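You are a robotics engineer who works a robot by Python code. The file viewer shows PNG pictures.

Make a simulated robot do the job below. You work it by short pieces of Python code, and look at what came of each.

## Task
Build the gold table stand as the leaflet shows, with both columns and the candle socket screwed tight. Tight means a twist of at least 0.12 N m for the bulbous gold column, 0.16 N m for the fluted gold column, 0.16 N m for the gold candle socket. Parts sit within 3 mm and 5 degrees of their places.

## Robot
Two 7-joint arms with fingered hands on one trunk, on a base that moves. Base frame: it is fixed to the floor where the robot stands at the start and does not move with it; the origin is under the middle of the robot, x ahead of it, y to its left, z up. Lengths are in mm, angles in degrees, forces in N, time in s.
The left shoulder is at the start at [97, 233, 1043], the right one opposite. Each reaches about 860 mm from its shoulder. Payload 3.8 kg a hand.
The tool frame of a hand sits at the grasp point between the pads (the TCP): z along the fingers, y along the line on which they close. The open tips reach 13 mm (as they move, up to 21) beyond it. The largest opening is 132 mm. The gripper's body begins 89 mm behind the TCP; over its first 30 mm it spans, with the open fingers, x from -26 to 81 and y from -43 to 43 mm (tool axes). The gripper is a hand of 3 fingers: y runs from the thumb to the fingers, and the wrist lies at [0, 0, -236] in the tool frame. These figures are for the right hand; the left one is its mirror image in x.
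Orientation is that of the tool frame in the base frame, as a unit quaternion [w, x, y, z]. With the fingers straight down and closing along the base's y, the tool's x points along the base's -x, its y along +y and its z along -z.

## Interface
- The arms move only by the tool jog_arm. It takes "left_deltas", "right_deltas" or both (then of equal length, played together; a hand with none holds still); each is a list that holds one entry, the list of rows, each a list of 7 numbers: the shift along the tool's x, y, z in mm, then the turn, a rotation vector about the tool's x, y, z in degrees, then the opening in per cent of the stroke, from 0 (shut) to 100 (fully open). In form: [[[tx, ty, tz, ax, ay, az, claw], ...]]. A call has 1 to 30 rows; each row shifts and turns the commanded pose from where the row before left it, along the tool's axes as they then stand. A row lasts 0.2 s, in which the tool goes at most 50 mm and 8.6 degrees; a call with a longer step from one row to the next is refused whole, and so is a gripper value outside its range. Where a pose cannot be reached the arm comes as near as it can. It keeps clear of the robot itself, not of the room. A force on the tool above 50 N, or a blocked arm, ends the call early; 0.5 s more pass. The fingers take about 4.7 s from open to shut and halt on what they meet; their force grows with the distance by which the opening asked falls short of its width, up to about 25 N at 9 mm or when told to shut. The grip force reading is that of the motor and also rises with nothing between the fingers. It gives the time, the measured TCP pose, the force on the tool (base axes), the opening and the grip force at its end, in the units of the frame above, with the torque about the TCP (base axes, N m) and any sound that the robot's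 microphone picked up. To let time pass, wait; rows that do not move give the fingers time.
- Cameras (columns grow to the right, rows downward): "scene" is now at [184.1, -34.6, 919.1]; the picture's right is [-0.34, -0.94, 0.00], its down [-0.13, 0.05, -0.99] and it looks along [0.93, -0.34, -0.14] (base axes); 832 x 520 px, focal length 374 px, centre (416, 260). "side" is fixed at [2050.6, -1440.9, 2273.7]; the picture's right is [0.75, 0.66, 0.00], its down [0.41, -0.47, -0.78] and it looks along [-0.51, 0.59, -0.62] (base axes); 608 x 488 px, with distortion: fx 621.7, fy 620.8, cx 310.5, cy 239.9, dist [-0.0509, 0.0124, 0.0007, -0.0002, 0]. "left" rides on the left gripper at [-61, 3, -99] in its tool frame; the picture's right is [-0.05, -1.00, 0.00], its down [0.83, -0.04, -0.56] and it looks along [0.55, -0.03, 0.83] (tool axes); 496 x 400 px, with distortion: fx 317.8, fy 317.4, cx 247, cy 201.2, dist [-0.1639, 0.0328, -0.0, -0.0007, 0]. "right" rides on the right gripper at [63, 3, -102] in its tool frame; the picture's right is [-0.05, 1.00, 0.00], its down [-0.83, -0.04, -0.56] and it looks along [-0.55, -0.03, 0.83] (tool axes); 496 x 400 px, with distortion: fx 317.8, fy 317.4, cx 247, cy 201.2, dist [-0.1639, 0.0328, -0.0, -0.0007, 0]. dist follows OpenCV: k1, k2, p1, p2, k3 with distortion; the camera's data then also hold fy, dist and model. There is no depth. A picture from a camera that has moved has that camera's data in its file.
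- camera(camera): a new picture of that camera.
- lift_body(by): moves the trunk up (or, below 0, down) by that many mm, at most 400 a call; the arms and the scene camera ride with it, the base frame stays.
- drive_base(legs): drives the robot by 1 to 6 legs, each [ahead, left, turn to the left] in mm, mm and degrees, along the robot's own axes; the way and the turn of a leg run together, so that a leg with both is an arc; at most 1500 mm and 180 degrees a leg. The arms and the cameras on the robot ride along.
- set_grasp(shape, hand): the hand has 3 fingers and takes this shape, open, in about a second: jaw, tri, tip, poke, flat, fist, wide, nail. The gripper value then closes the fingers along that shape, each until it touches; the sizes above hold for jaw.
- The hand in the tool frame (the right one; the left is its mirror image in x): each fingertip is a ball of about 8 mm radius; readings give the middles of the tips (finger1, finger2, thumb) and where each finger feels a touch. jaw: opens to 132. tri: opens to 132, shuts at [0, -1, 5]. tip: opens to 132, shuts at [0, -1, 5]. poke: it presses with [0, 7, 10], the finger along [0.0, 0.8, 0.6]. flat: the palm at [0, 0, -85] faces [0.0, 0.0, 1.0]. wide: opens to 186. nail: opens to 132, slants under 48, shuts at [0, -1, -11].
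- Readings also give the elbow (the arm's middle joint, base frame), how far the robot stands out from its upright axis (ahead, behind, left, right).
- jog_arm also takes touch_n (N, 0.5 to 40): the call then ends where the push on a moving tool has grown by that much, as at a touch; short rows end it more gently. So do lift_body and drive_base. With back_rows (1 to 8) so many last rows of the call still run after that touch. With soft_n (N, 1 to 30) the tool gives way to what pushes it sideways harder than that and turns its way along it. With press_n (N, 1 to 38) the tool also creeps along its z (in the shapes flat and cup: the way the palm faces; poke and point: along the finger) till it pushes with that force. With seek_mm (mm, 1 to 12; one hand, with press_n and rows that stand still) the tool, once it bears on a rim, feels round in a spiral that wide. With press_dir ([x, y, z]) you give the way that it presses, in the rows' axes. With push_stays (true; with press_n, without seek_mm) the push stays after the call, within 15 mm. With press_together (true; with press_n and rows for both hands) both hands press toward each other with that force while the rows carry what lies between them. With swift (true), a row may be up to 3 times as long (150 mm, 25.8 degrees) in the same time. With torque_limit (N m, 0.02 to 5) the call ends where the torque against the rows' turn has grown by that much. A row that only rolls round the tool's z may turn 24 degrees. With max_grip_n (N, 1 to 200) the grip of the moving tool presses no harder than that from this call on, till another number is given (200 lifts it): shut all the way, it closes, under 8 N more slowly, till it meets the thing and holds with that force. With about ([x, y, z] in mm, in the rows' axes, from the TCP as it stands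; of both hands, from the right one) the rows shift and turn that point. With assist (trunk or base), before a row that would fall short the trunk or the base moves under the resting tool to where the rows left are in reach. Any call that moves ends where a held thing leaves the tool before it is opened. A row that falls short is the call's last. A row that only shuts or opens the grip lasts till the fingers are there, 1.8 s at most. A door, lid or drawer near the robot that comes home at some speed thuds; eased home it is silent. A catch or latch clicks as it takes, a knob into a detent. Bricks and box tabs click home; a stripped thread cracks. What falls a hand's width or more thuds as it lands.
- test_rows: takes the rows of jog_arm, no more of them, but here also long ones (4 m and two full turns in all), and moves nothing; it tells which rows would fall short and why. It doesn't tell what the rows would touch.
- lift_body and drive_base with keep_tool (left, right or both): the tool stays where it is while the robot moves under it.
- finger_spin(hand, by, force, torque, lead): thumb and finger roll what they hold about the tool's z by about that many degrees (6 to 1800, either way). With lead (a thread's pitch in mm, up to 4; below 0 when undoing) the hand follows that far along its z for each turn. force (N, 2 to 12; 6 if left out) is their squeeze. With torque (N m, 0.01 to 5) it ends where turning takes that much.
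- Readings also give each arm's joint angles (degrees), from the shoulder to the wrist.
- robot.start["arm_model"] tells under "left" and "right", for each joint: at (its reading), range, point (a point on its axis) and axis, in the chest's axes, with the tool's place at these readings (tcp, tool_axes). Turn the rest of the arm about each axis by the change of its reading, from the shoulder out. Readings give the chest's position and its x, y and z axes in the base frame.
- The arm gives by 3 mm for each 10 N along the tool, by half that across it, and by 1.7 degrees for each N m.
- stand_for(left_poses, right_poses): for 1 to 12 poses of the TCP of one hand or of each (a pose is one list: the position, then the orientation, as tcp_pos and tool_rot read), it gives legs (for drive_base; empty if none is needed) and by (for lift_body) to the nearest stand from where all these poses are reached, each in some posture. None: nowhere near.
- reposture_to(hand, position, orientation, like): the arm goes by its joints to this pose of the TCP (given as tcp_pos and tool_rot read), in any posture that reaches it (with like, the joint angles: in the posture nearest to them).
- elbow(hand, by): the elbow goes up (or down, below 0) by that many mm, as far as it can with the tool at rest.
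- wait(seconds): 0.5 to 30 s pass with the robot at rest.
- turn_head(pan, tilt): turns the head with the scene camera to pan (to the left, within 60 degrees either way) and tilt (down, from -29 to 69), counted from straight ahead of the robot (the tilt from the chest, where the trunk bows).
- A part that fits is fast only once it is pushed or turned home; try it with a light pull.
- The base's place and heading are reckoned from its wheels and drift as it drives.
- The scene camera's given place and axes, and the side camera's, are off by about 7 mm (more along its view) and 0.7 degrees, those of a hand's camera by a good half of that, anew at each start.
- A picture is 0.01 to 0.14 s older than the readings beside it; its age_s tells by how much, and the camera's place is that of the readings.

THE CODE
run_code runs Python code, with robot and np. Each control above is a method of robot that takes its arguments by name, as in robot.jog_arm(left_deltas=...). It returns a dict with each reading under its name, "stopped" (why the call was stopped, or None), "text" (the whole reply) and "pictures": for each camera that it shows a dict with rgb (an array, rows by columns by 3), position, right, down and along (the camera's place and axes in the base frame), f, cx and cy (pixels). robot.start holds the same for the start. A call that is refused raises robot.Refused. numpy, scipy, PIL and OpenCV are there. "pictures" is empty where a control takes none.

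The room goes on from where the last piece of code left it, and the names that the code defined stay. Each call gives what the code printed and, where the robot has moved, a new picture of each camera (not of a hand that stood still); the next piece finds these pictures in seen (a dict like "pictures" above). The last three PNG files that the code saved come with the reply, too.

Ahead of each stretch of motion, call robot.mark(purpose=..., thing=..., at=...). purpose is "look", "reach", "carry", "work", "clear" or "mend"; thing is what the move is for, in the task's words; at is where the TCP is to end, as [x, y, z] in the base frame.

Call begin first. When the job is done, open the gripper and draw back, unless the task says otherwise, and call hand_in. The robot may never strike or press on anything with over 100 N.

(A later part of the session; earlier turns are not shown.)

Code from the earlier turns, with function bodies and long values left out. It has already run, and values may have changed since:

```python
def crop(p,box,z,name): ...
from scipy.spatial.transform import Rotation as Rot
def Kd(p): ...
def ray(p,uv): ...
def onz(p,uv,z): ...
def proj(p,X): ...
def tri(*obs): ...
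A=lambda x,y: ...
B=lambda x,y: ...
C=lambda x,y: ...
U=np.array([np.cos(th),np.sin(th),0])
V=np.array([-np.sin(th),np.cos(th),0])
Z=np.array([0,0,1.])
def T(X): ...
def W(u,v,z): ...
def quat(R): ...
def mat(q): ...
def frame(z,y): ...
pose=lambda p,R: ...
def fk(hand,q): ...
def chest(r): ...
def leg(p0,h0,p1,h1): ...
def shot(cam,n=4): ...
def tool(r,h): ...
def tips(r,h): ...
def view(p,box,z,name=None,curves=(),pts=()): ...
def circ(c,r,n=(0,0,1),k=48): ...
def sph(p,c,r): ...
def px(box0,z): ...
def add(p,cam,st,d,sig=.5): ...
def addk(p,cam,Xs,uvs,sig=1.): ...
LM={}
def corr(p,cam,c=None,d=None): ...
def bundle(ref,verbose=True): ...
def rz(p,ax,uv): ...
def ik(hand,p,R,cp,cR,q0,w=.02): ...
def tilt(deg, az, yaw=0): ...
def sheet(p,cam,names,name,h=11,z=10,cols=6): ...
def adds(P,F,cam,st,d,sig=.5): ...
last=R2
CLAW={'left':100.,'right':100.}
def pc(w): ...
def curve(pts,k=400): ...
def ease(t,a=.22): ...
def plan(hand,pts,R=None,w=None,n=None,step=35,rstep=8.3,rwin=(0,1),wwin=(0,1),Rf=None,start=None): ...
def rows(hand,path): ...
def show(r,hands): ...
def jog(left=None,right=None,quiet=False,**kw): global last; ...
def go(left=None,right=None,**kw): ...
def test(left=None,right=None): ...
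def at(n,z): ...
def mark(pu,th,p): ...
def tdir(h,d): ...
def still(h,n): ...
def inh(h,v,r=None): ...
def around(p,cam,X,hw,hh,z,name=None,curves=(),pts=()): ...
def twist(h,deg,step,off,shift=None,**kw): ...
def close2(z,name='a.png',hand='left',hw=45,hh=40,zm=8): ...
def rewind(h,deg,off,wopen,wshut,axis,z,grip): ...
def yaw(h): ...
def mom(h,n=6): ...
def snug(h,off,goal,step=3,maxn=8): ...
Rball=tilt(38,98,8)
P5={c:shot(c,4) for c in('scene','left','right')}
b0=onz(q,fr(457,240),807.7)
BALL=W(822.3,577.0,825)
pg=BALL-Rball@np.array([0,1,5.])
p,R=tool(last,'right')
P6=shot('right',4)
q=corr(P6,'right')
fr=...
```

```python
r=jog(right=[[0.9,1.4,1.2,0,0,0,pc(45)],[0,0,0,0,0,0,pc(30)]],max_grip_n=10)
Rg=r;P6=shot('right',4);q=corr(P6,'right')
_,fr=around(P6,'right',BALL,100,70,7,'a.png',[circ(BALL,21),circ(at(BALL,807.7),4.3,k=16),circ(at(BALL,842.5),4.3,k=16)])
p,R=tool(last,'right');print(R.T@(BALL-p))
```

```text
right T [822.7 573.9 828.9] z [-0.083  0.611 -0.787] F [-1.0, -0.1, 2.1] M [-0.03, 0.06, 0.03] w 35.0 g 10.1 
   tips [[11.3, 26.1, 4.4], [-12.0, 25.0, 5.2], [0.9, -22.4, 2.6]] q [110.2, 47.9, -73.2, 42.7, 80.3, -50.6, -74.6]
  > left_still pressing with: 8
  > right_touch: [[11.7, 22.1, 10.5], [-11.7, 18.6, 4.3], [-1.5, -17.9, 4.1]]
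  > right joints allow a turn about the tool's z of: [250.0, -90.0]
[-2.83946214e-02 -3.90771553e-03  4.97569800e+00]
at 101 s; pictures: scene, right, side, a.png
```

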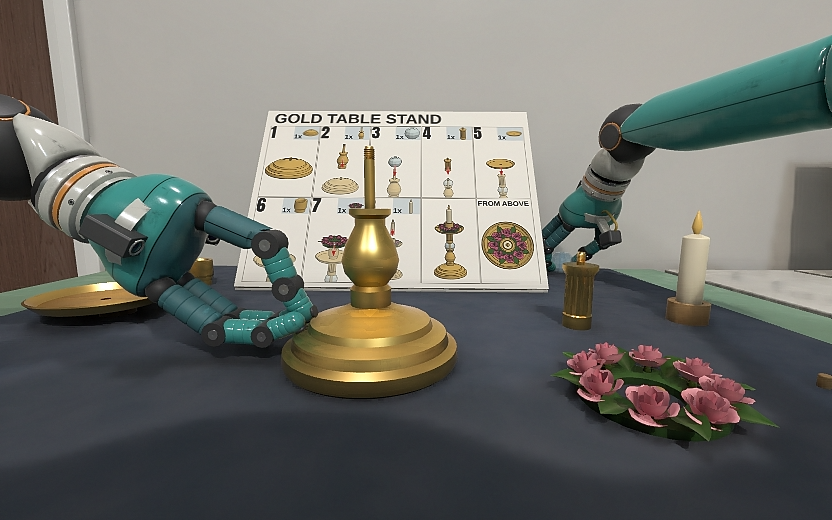

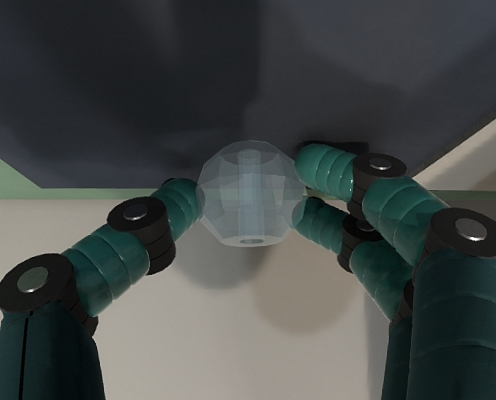

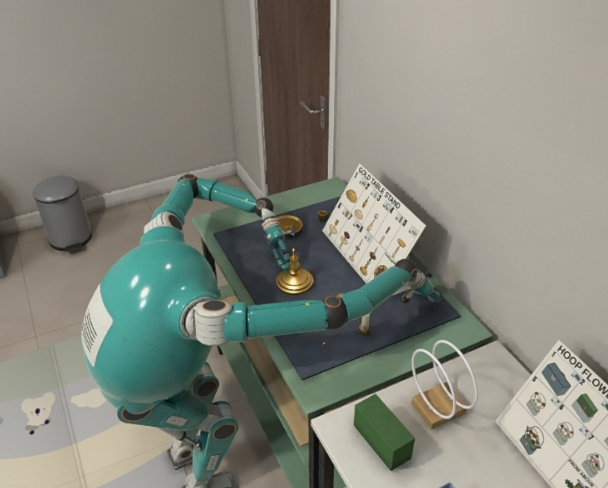

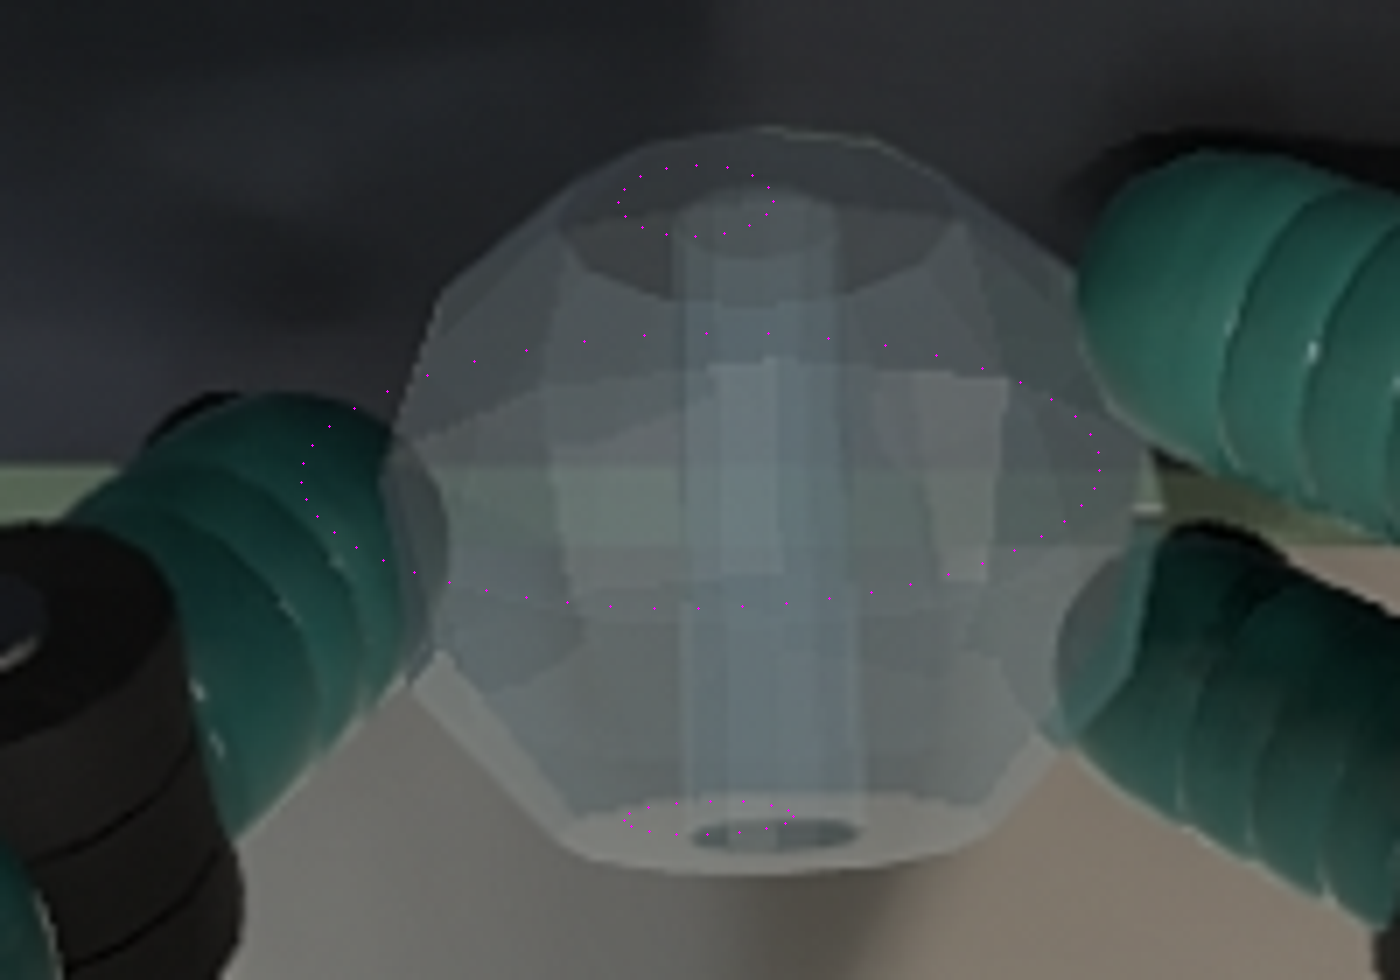

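```python
AX=W(539.7,193.2,0)
mark('carry','glass ball',at(AX,990))
p0=tool(last,'right')[0]
r=go(right=plan('right',[p0+18*Z-3*V],Rball,n=3))
P6=shot('right',4);q=corr(P6,'right');p,R=tool(last,'right');c=inh('right',[-.5,3,5.5])
_,fr=around(P6,'right',c,100,70,7,'a.png',[circ(c,21),circ(c-17.4*Z,4.3,k=16),circ(c+17.4*Z,4.3,k=16)])
```

```text
right T [822.2 571.1 846.7] z [-0.087  0.61  -0.788] F [0.1, -0.2, -0.3] M [-0.02, 0.0, 0.0] w 34.5 g 7.2 
   tips [[11.4, 24.1, 5.5], [-12.0, 25.0, 5.2], [0.5, -24.1, 2.5]] q [112.4, 49.8, -75.9, 44.9, 82.5, -51.3, -73.3]
  > left_still pressing with: 8
  > right_touch: [[8.9, 20.4, 6.6], [-9.5, 19.3, 5.3], [-1.1, -17.2, 4.4]]
  > right joints allow a turn about the tool's z of: [250.0, -100.0]
at 102 s; pictures: scene, right, side, a.png
```

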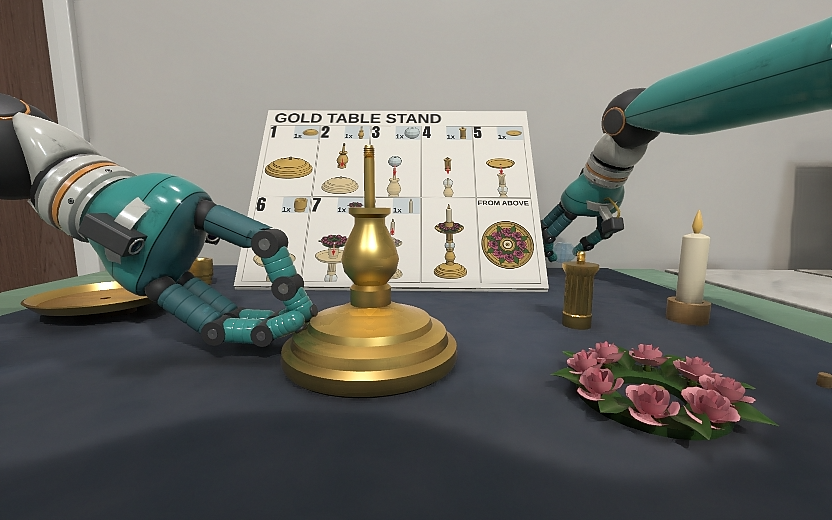

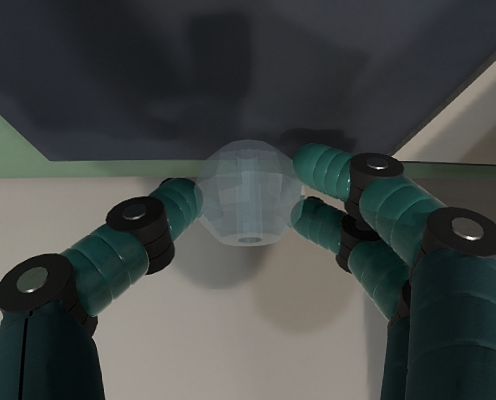

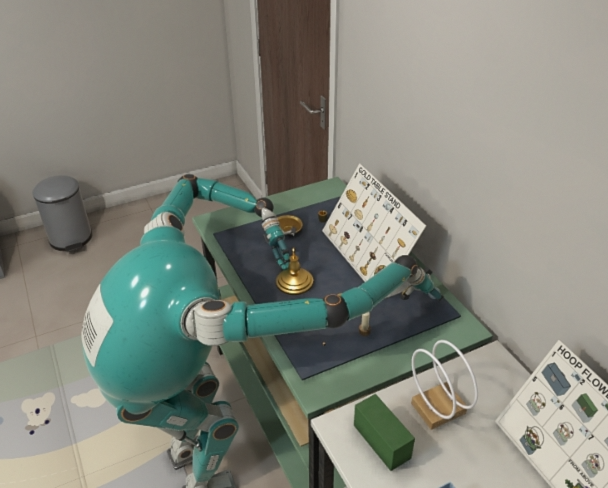

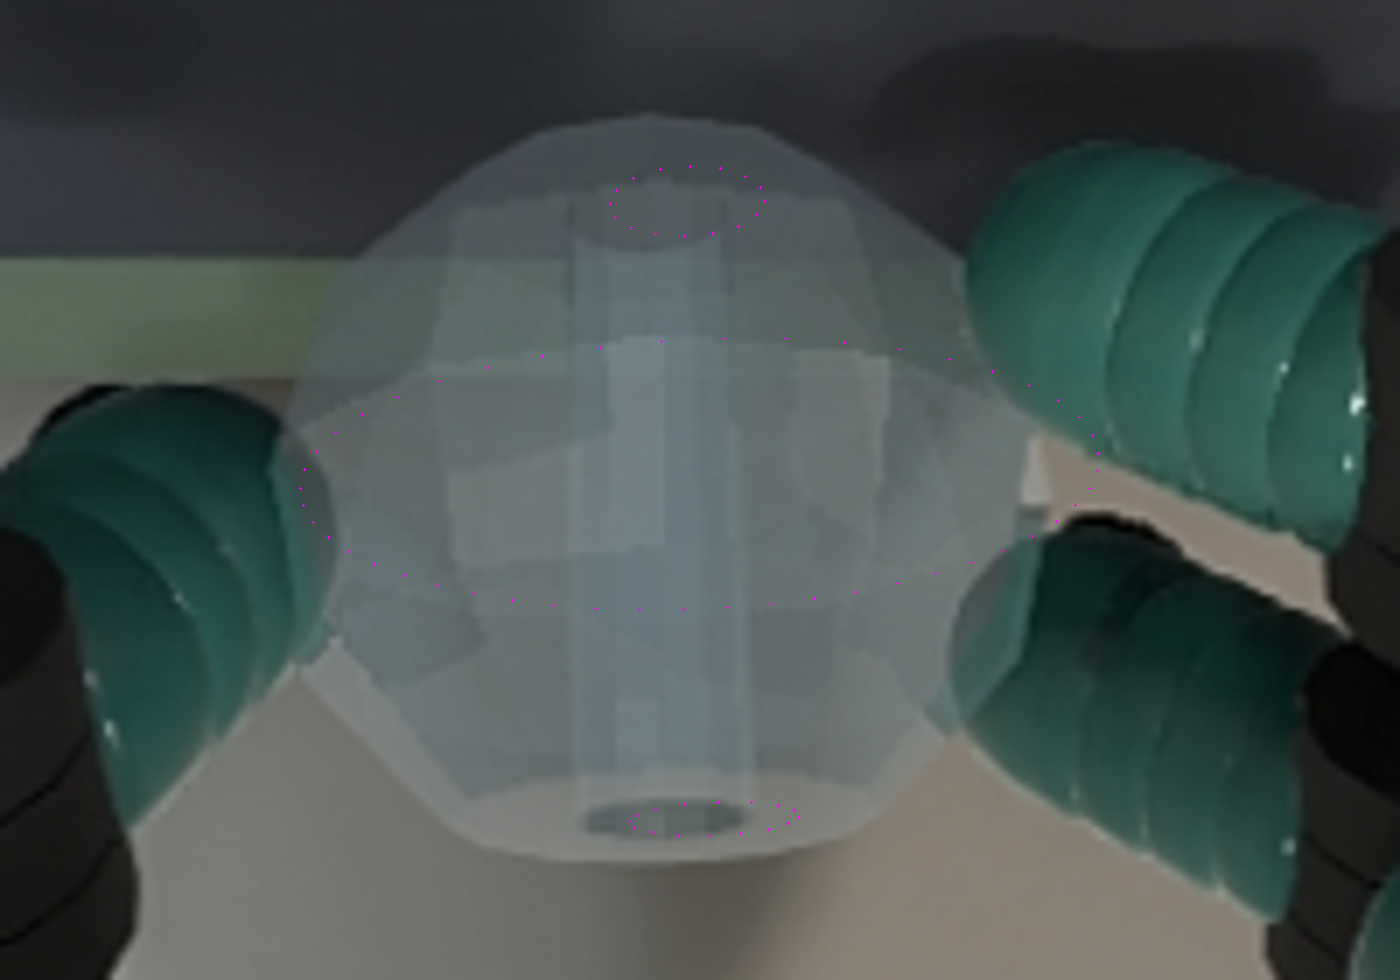

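```python
Rz=lambda d:Rot.from_rotvec(Z*np.radians(d)).as_matrix()
OB=np.array([-1.3,.7,6.5]);Rbp=Rz(72)@Rball;pp=at(AX,964+17.4+6)-Rbp@OB
path=plan('right',[W(835,540,910),W(850,440,990),W(830,260,1040),pp+40*Z+10*U,pp],Rbp,n=26,rwin=(.35,.9))
print([T(q).tolist() for q,_,_ in path[::2]])
t=robot.test_rows(right_deltas=[rows('right',path)])['text'];print(t)
if t.startswith('every'):
    r=go(right=path)
    P7={c:shot(c,4) for c in('scene','right')};c=inh('right',OB)
    cs=[circ(c,21),circ(c-17.4*Z,4.3,k=16),circ(c+17.4*Z,4.3,k=16),circ(at(AX,964),3,k=16),circ(at(AX,920.3),14.7)]
    a,fs=around(P7['scene'],'scene',at(AX,965),35,70,8,'a.png',cs);b,fr=around(P7['right'],'right',at(AX,968),70,115,5,'b.png',cs)
```

```text
[[822.7, 569.9, 849.2], [826.7, 559.1, 869.0], [834.1, 533.7, 906.2], [842.6, 489.0, 950.8], [845.7, 433.5, 984.6], [842.3, 372.7, 1008.2], [828.6, 311.6, 1025.0], [785.3, 264.5, 1034.2], [726.7, 236.4, 1036.4], [663.6, 219.5, 1034.5], [602.0, 204.9, 1026.7], [560.3, 195.6, 1011.2], [545.6, 193.1, 994.4]]
every row is in reach
right fingertips at the last pose, as now bent (base frame): [[964.0, -315.0, 978.0], [948.0, -305.0, 993.0], [984.0, -269.0, 987.0]]
right T [545.  192.3 990. ] z [-0.604  0.106 -0.79 ] F [0.0, -0.6, 0.6] M [0.01, -0.01, 0.0] w 33.2 g 6.3 
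   tips [[11.4, 24.1, 5.5], [-12.0, 25.0, 5.2], [0.1, -23.8, 4.7]] q [124.5, 63.7, -66.1, 115.0, 106.6, -60.7, -86.9]
  > left_still pressing with: 8
  > right_touch: [[9.2, 20.7, 7.5], [-10.1, 19.0, 5.0], [-0.9, -17.0, 3.6]]
  > right joints allow a turn about the tool's z of: [290.0, -80.0]
at 108 s; pictures: scene, right, side, a.png, b.png
```

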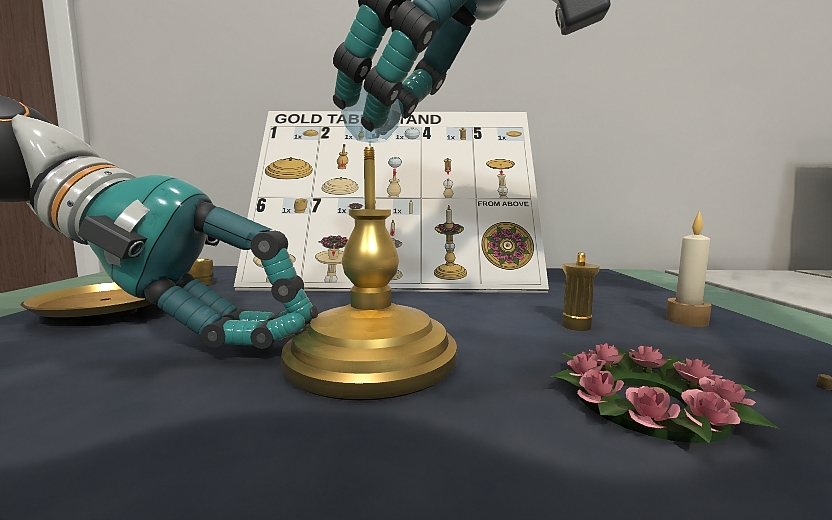

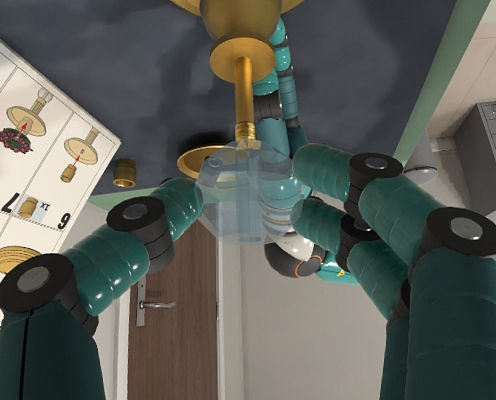

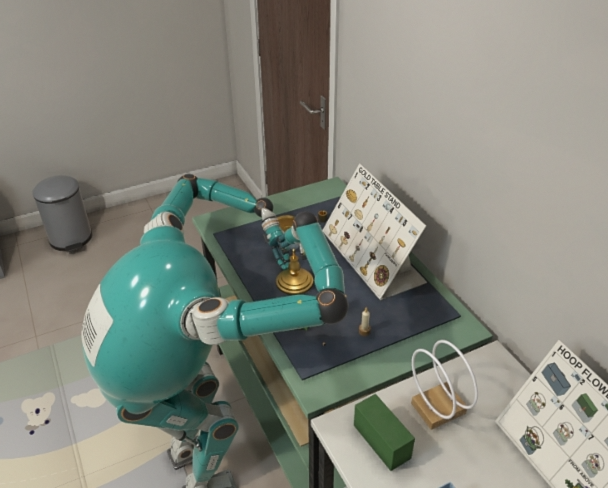

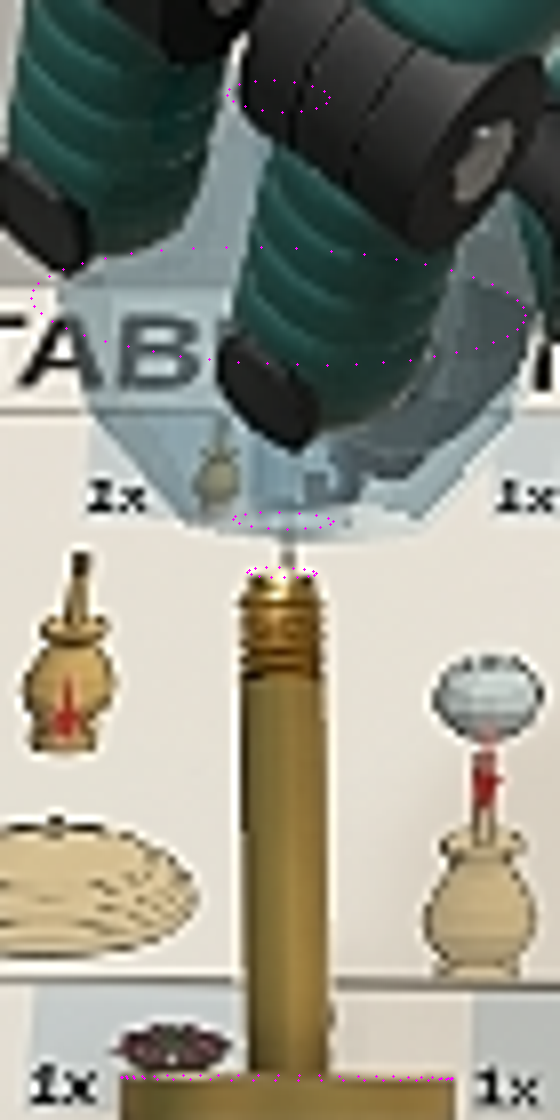

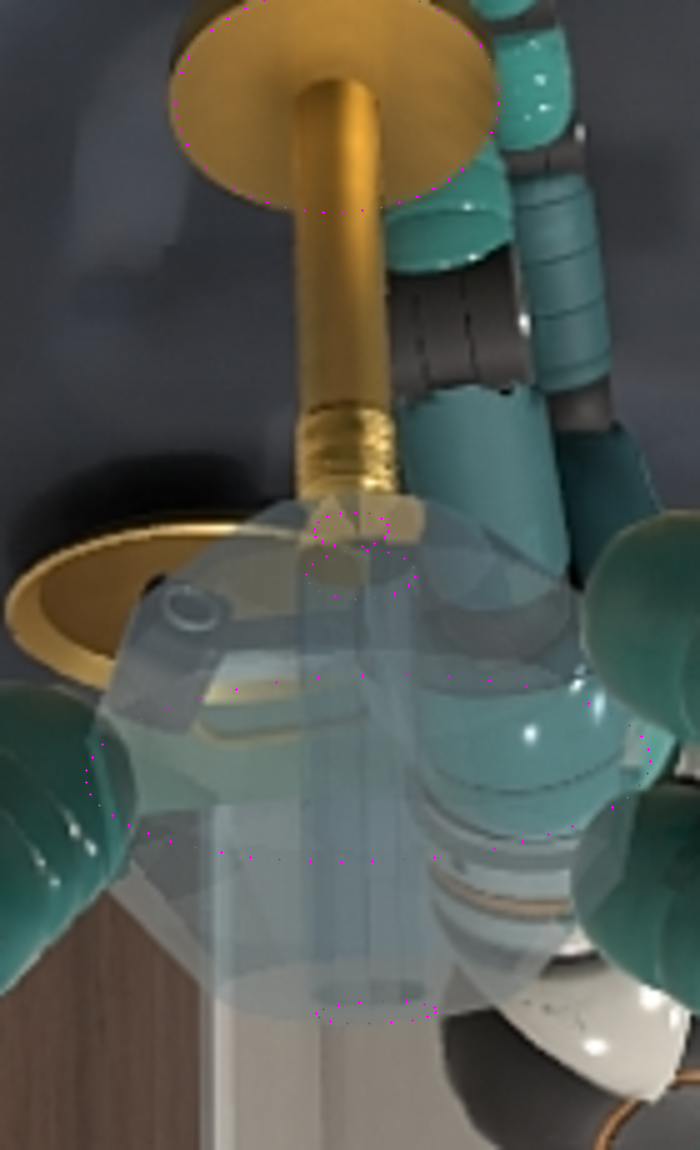

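```python
def lin(h,ds): return [[*tdir(h,d),0,0,0,CLAW[h]] for d in ds]
mark('carry','glass ball',pp-49*Z)
r=jog(right=lin('right',[-1.95*U+.9*V-1*Z,-2*Z,-3*Z,-3*Z,-3*Z]),touch_n=2.5)
P7={c:shot(c,3) for c in('scene','right')}
a,fs=around(P7['scene'],'scene',at(AX,965),35,70,8,'a.png');b,fr=around(P7['right'],'right',at(AX,968),70,115,5,'b.png')
```

```text
right T [543.5 193.3 977.8] z [-0.604  0.107 -0.79 ] F [0.6, 0.1, -0.3] M [0.03, 0.03, -0.02] w 33.2 g 5.9 
   tips [[11.4, 24.1, 5.5], [-12.0, 25.0, 5.2], [0.1, -23.8, 4.7]] q [123.3, 63.1, -66.6, 115.4, 104.9, -59.7, -86.5]
  > left_still pressing with: 8
  > right_touch: [[9.0, 20.4, 6.6], [-9.6, 19.4, 5.2], [-0.8, -16.8, 3.8]]
  > right joints allow a turn about the tool's z of: [290.0, -80.0]
at 109 s; pictures: scene, right, side, a.png, b.png
```

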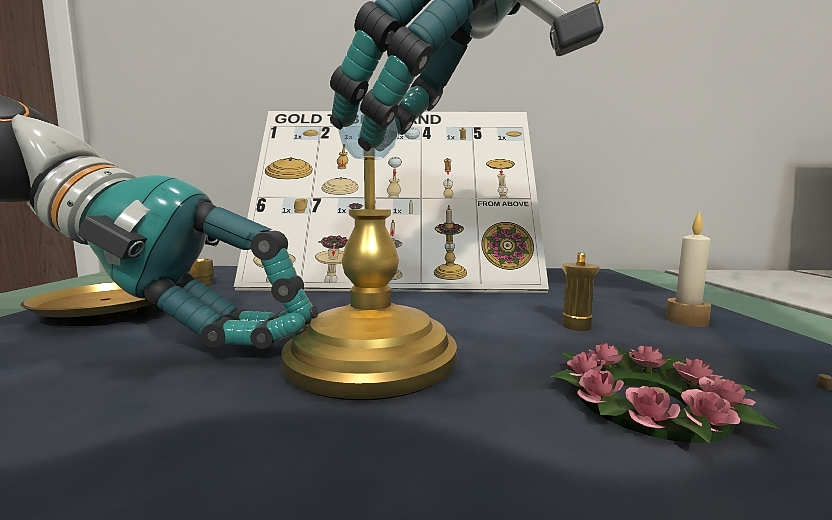

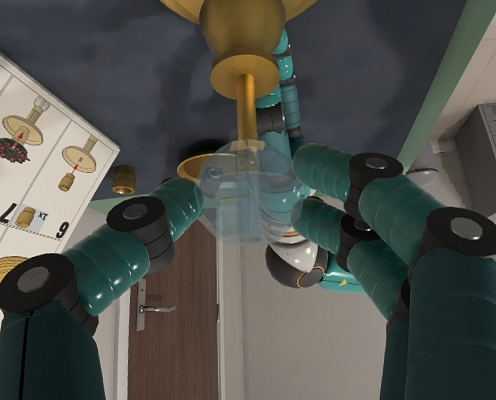

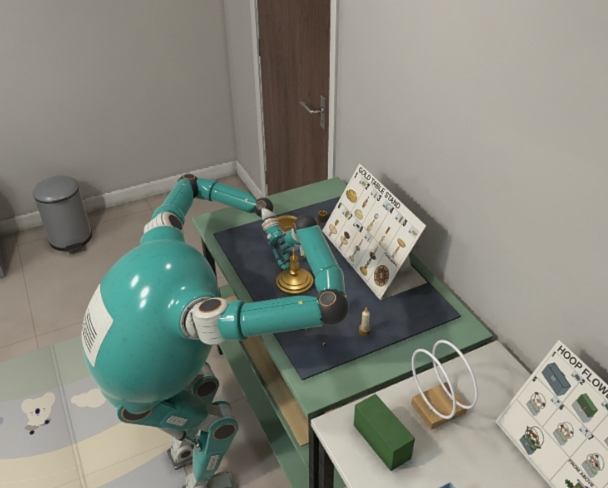

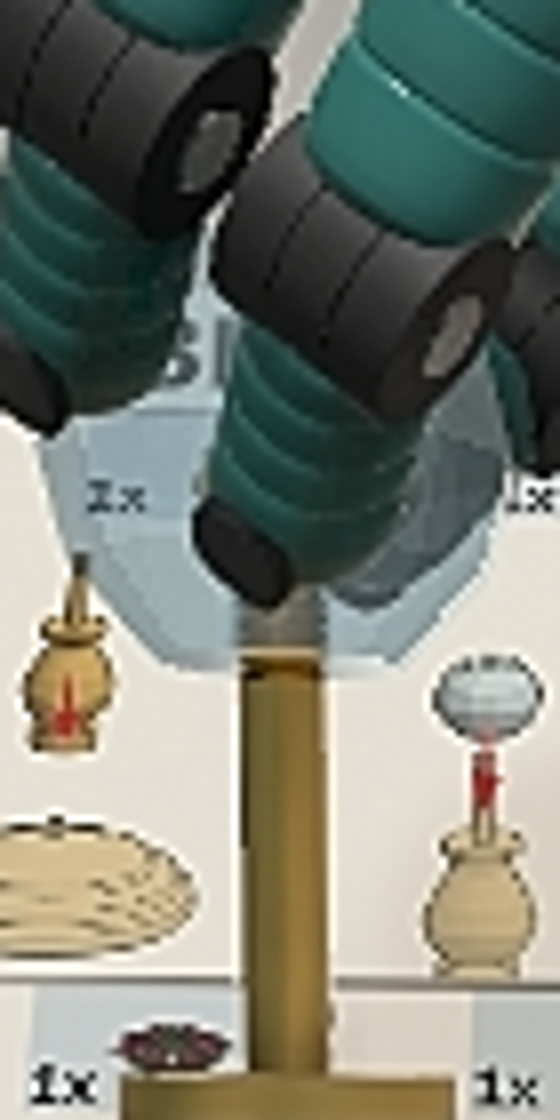

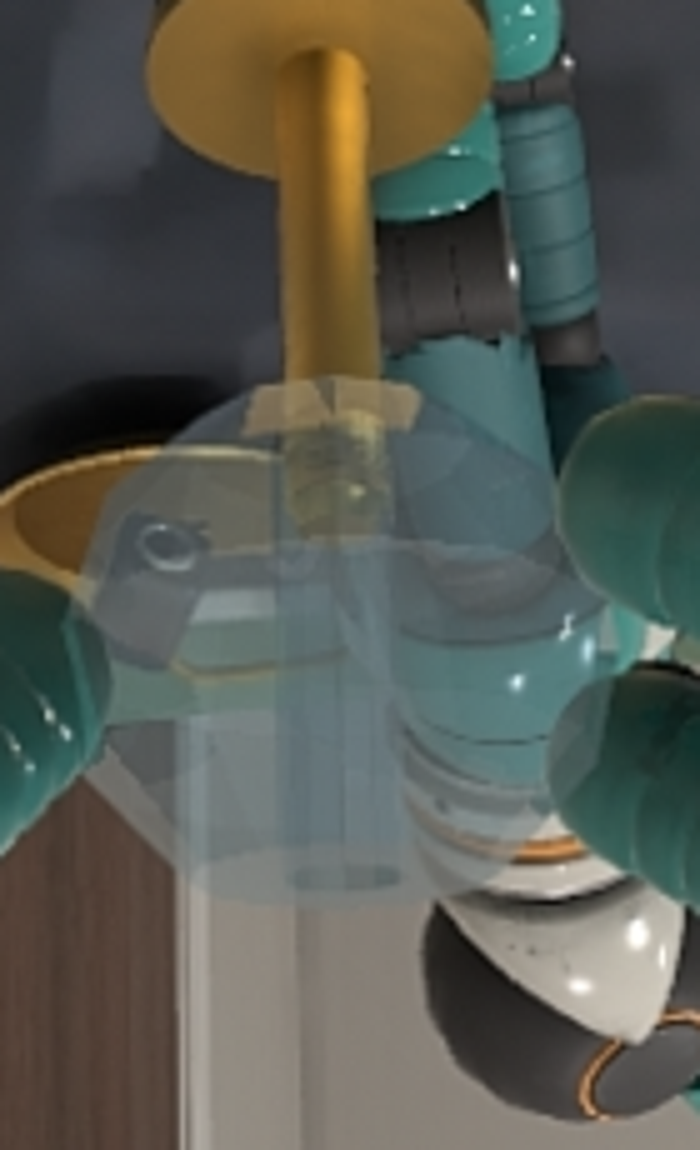

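```python
r=jog(right=lin('right',[.3*U-5*Z]+[-5*Z]*5+[-3*Z,-2*Z,-1*Z]),touch_n=3)
P7={c:shot(c,3) for c in('scene','right')}
a,fs=around(P7['scene'],'scene',at(AX,945),45,50,9,'a.png')
```

```text
right T [544.  194.9 941.3] z [-0.604  0.106 -0.79 ] F [-0.5, -0.5, 0.8] M [-0.04, -0.01, 0.01] w 33.2 g 6.2 
   tips [[11.4, 24.1, 5.5], [-12.0, 25.0, 5.2], [-0.8, -23.8, 3.1]] q [121.1, 63.2, -69.7, 117.5, 101.0, -55.8, -85.8]
  > left_still pressing with: 8
  > right_touch: [[9.5, 20.0, 7.5], [-10.1, 18.8, 4.9], [-2.1, -16.4, 3.8]]
  > right joints allow a turn about the tool's z of: [300.0, -80.0]
at 111 s; pictures: scene, right, side, a.png
```

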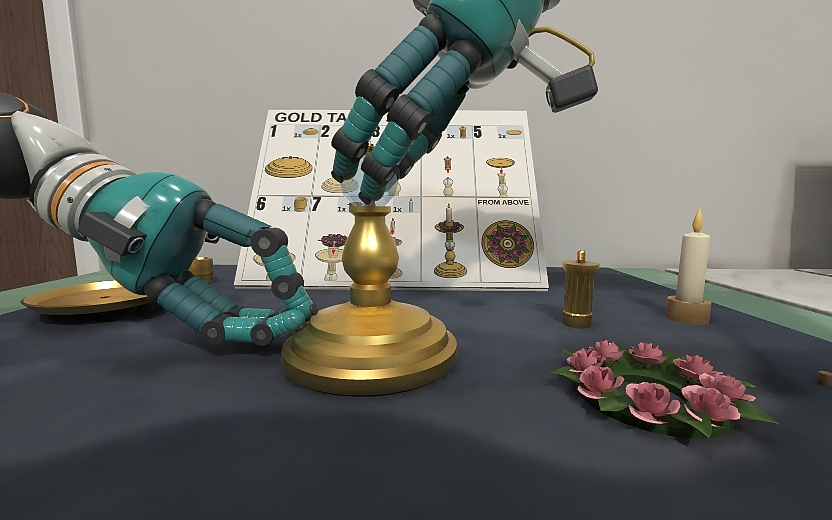

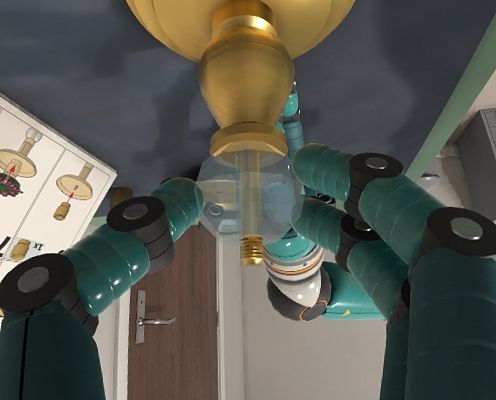

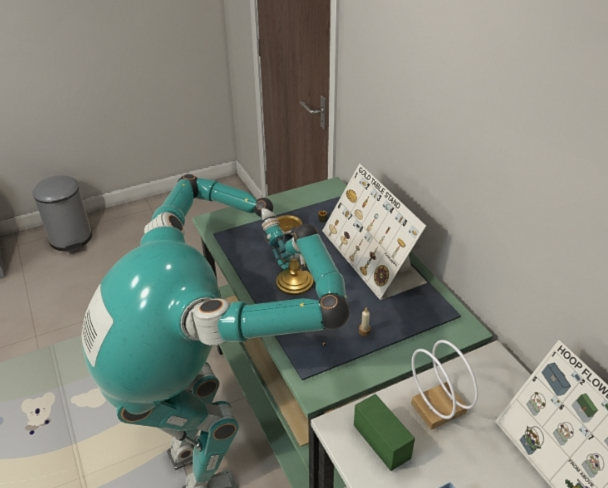

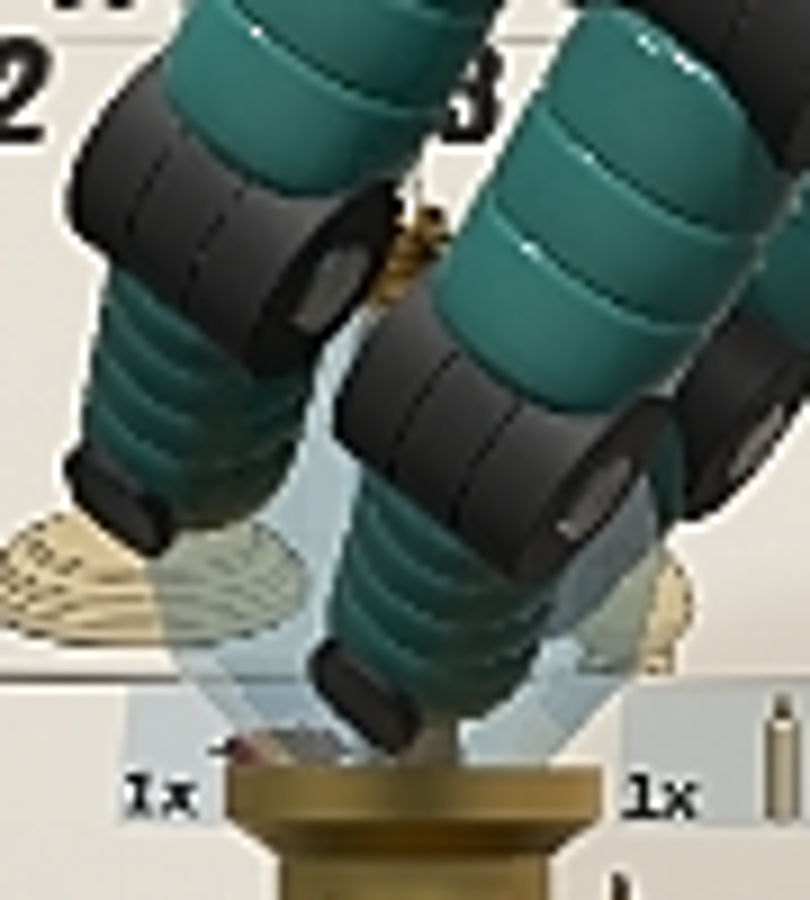

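```python
p0,R0=tool(last,'right')
mark('clear','glass ball',p0)
jog(right=[[0,0,0,0,0,0,pc(52)]],quiet=True)
Rf=tilt(0,0,135);OF=np.array([0,1.8,0]);pg=at('flutc',853)-Rf@OF;p0,R0=tool(last,'right')
mark('reach','fluted gold column',pg)
r=go(right=plan('right',[p0-85*R0[:,2],pg+135*Z,pg+40*Z],Rf,w=48,n=16,rwin=(.25,.92),wwin=(.5,.9)))
P8={c:shot(c,4) for c in('scene','right')}
cs=[circ(LM['flutc'],15.8),circ(LM['flut'],3,k=16),circ(at('flutc',807.7),13)]
a,fs=around(P8['scene'],'scene',at(AX,945),45,50,9,'a.png',[circ(at(AX,964),3,k=16),circ(at(AX,920.3),14.7)]);b,fr=around(P8['right'],'right',LM['flutc'],70,80,6,'b.png',cs)
around(P8['scene'],'scene',at('flutc',860),45,70,7,'c.png',cs);
```

```text
right T [725.4 275.5 892.9] z [-0.004 -0.001 -1.   ] F [0.8, 0.3, 0.8] M [0.0, 0.01, -0.04] w 47.2 g 0.0 
   tips [[11.9, 32.4, 5.9], [-12.0, 33.0, 5.8], [-0.6, -33.2, 5.0]] q [119.2, 62.0, -71.3, 95.2, 99.6, -95.5, -163.2]
  > left_still pressing with: 8
  > right joints allow a turn about the tool's z of: [340.0, -10.0]
at 116 s; pictures: scene, right, side, a.png, b.png, c.png
```

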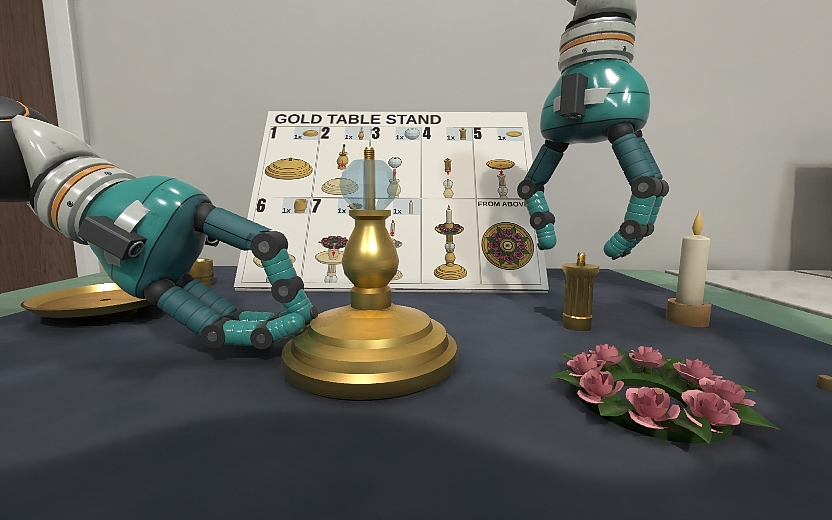

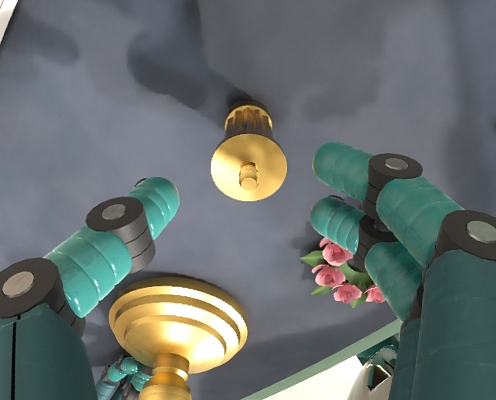

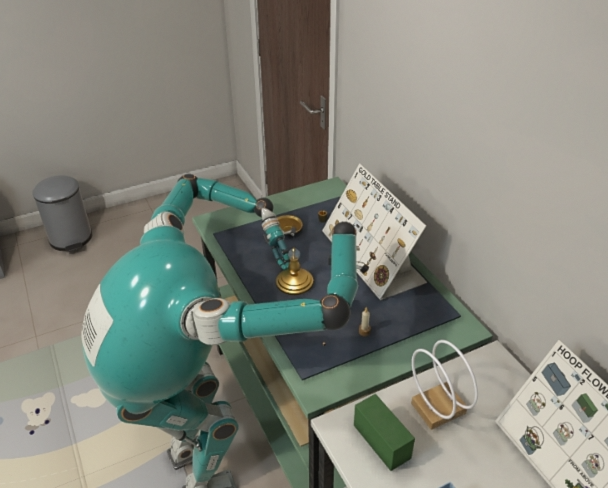

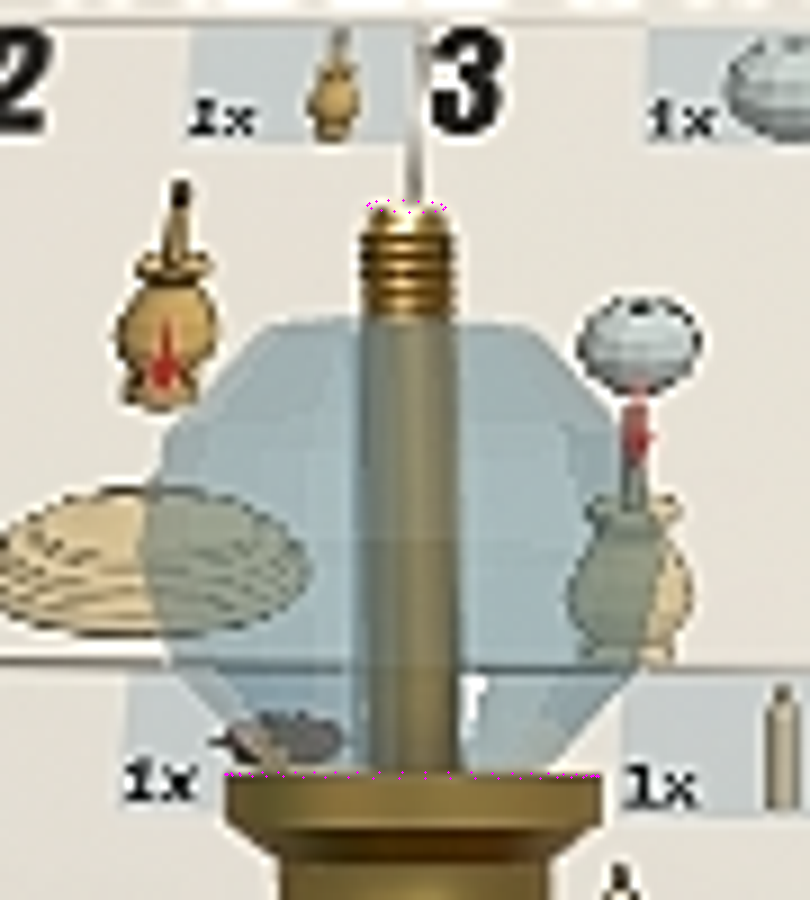

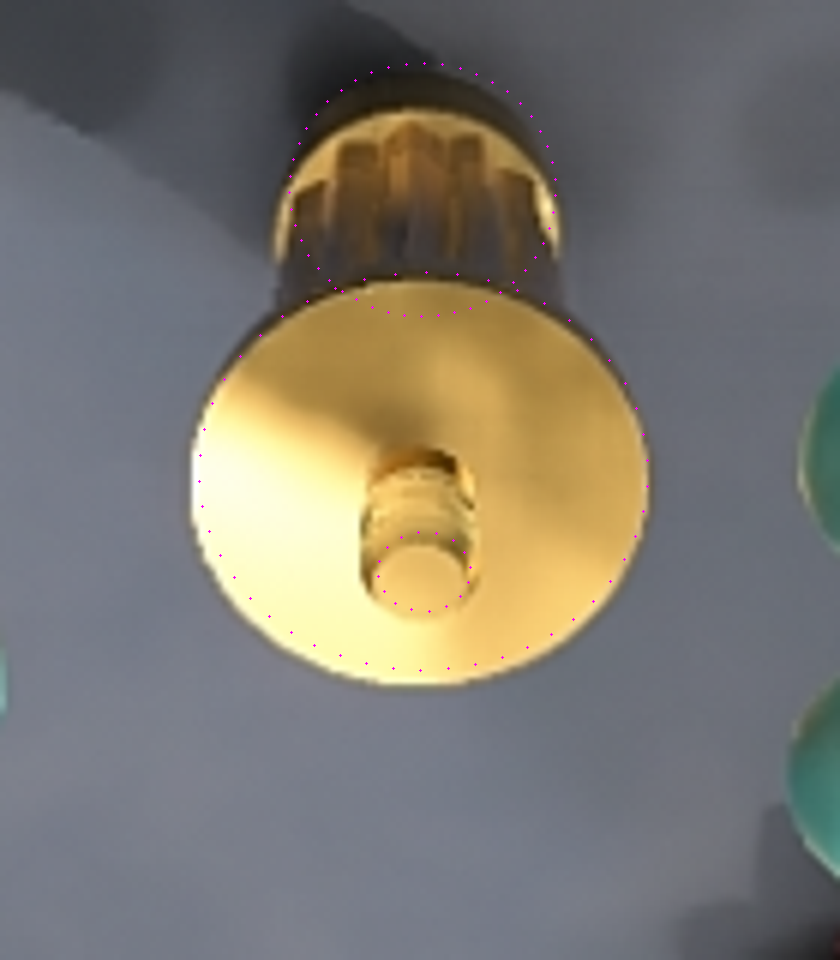

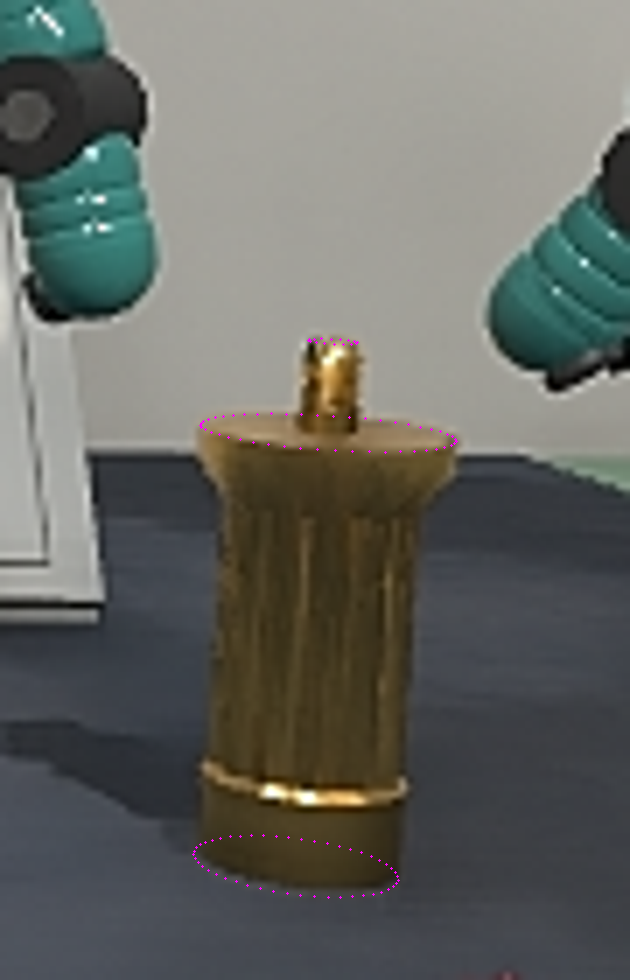

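```python
pg=at('flutc',853)-Rf@OF+Rf@np.array([-.7,-.3,0])
go(right=plan('right',[pg],Rf,w=36,n=5,wwin=(.6,1)))
r=jog(right=[[0,0,0,0,0,0,pc(8)]],max_grip_n=16)
Rg=r;p,R=tool(r,'right');print(R.T@(at('flutc',808)-p))
P8={c:shot(c,3) for c in('scene','right')}
around(P8['right'],'right',at('flutc',850),90,110,5,'b.png',cs);around(P8['scene'],'scene',at('flutc',860),45,70,7,'c.png',cs);
```

```text
right T [724.2 276.7 853.1] z [ 0.002  0.001 -1.   ] F [-0.2, 0.0, -0.5] M [0.02, 0.03, 0.01] w 37.1 g 0.0 
   tips [[11.7, 24.5, 4.9], [-11.9, 25.8, 4.7], [-0.4, -25.4, 3.4]] q [116.4, 61.3, -74.0, 96.4, 96.8, -91.4, -162.5]
  > left_still pressing with: 8
  > right joints allow a turn about the tool's z of: [340.0, -10.0]
right T [724.3 276.9 853.1] z [ 0.003  0.002 -1.   ] F [0.7, -0.1, 0.2] M [0.01, 0.0, 0.03] w 20.0 g 15.8 
   tips [[12.1, 16.4, 4.6], [-12.4, 15.0, 4.3], [0.0, -16.2, 2.7]] q [116.4, 61.3, -74.0, 96.4, 96.8, -91.4, -162.5]
  > left_mean force: [-2.46, 1.22, 8.97]
  > left_still pressing with: 8
  > right_mean force: [-0.08, 0.01, -0.07]
  > right_touch: [[7.7, 11.7, 5.9], [-7.9, 12.3, 4.8], [-0.5, -9.8, 3.5]]
  > right joints allow a turn about the tool's z of: [340.0, -10.0]
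[ 0.08965656  2.62254302 45.10274772]
at 118 s; pictures: scene, right, side, b.png, c.png
```

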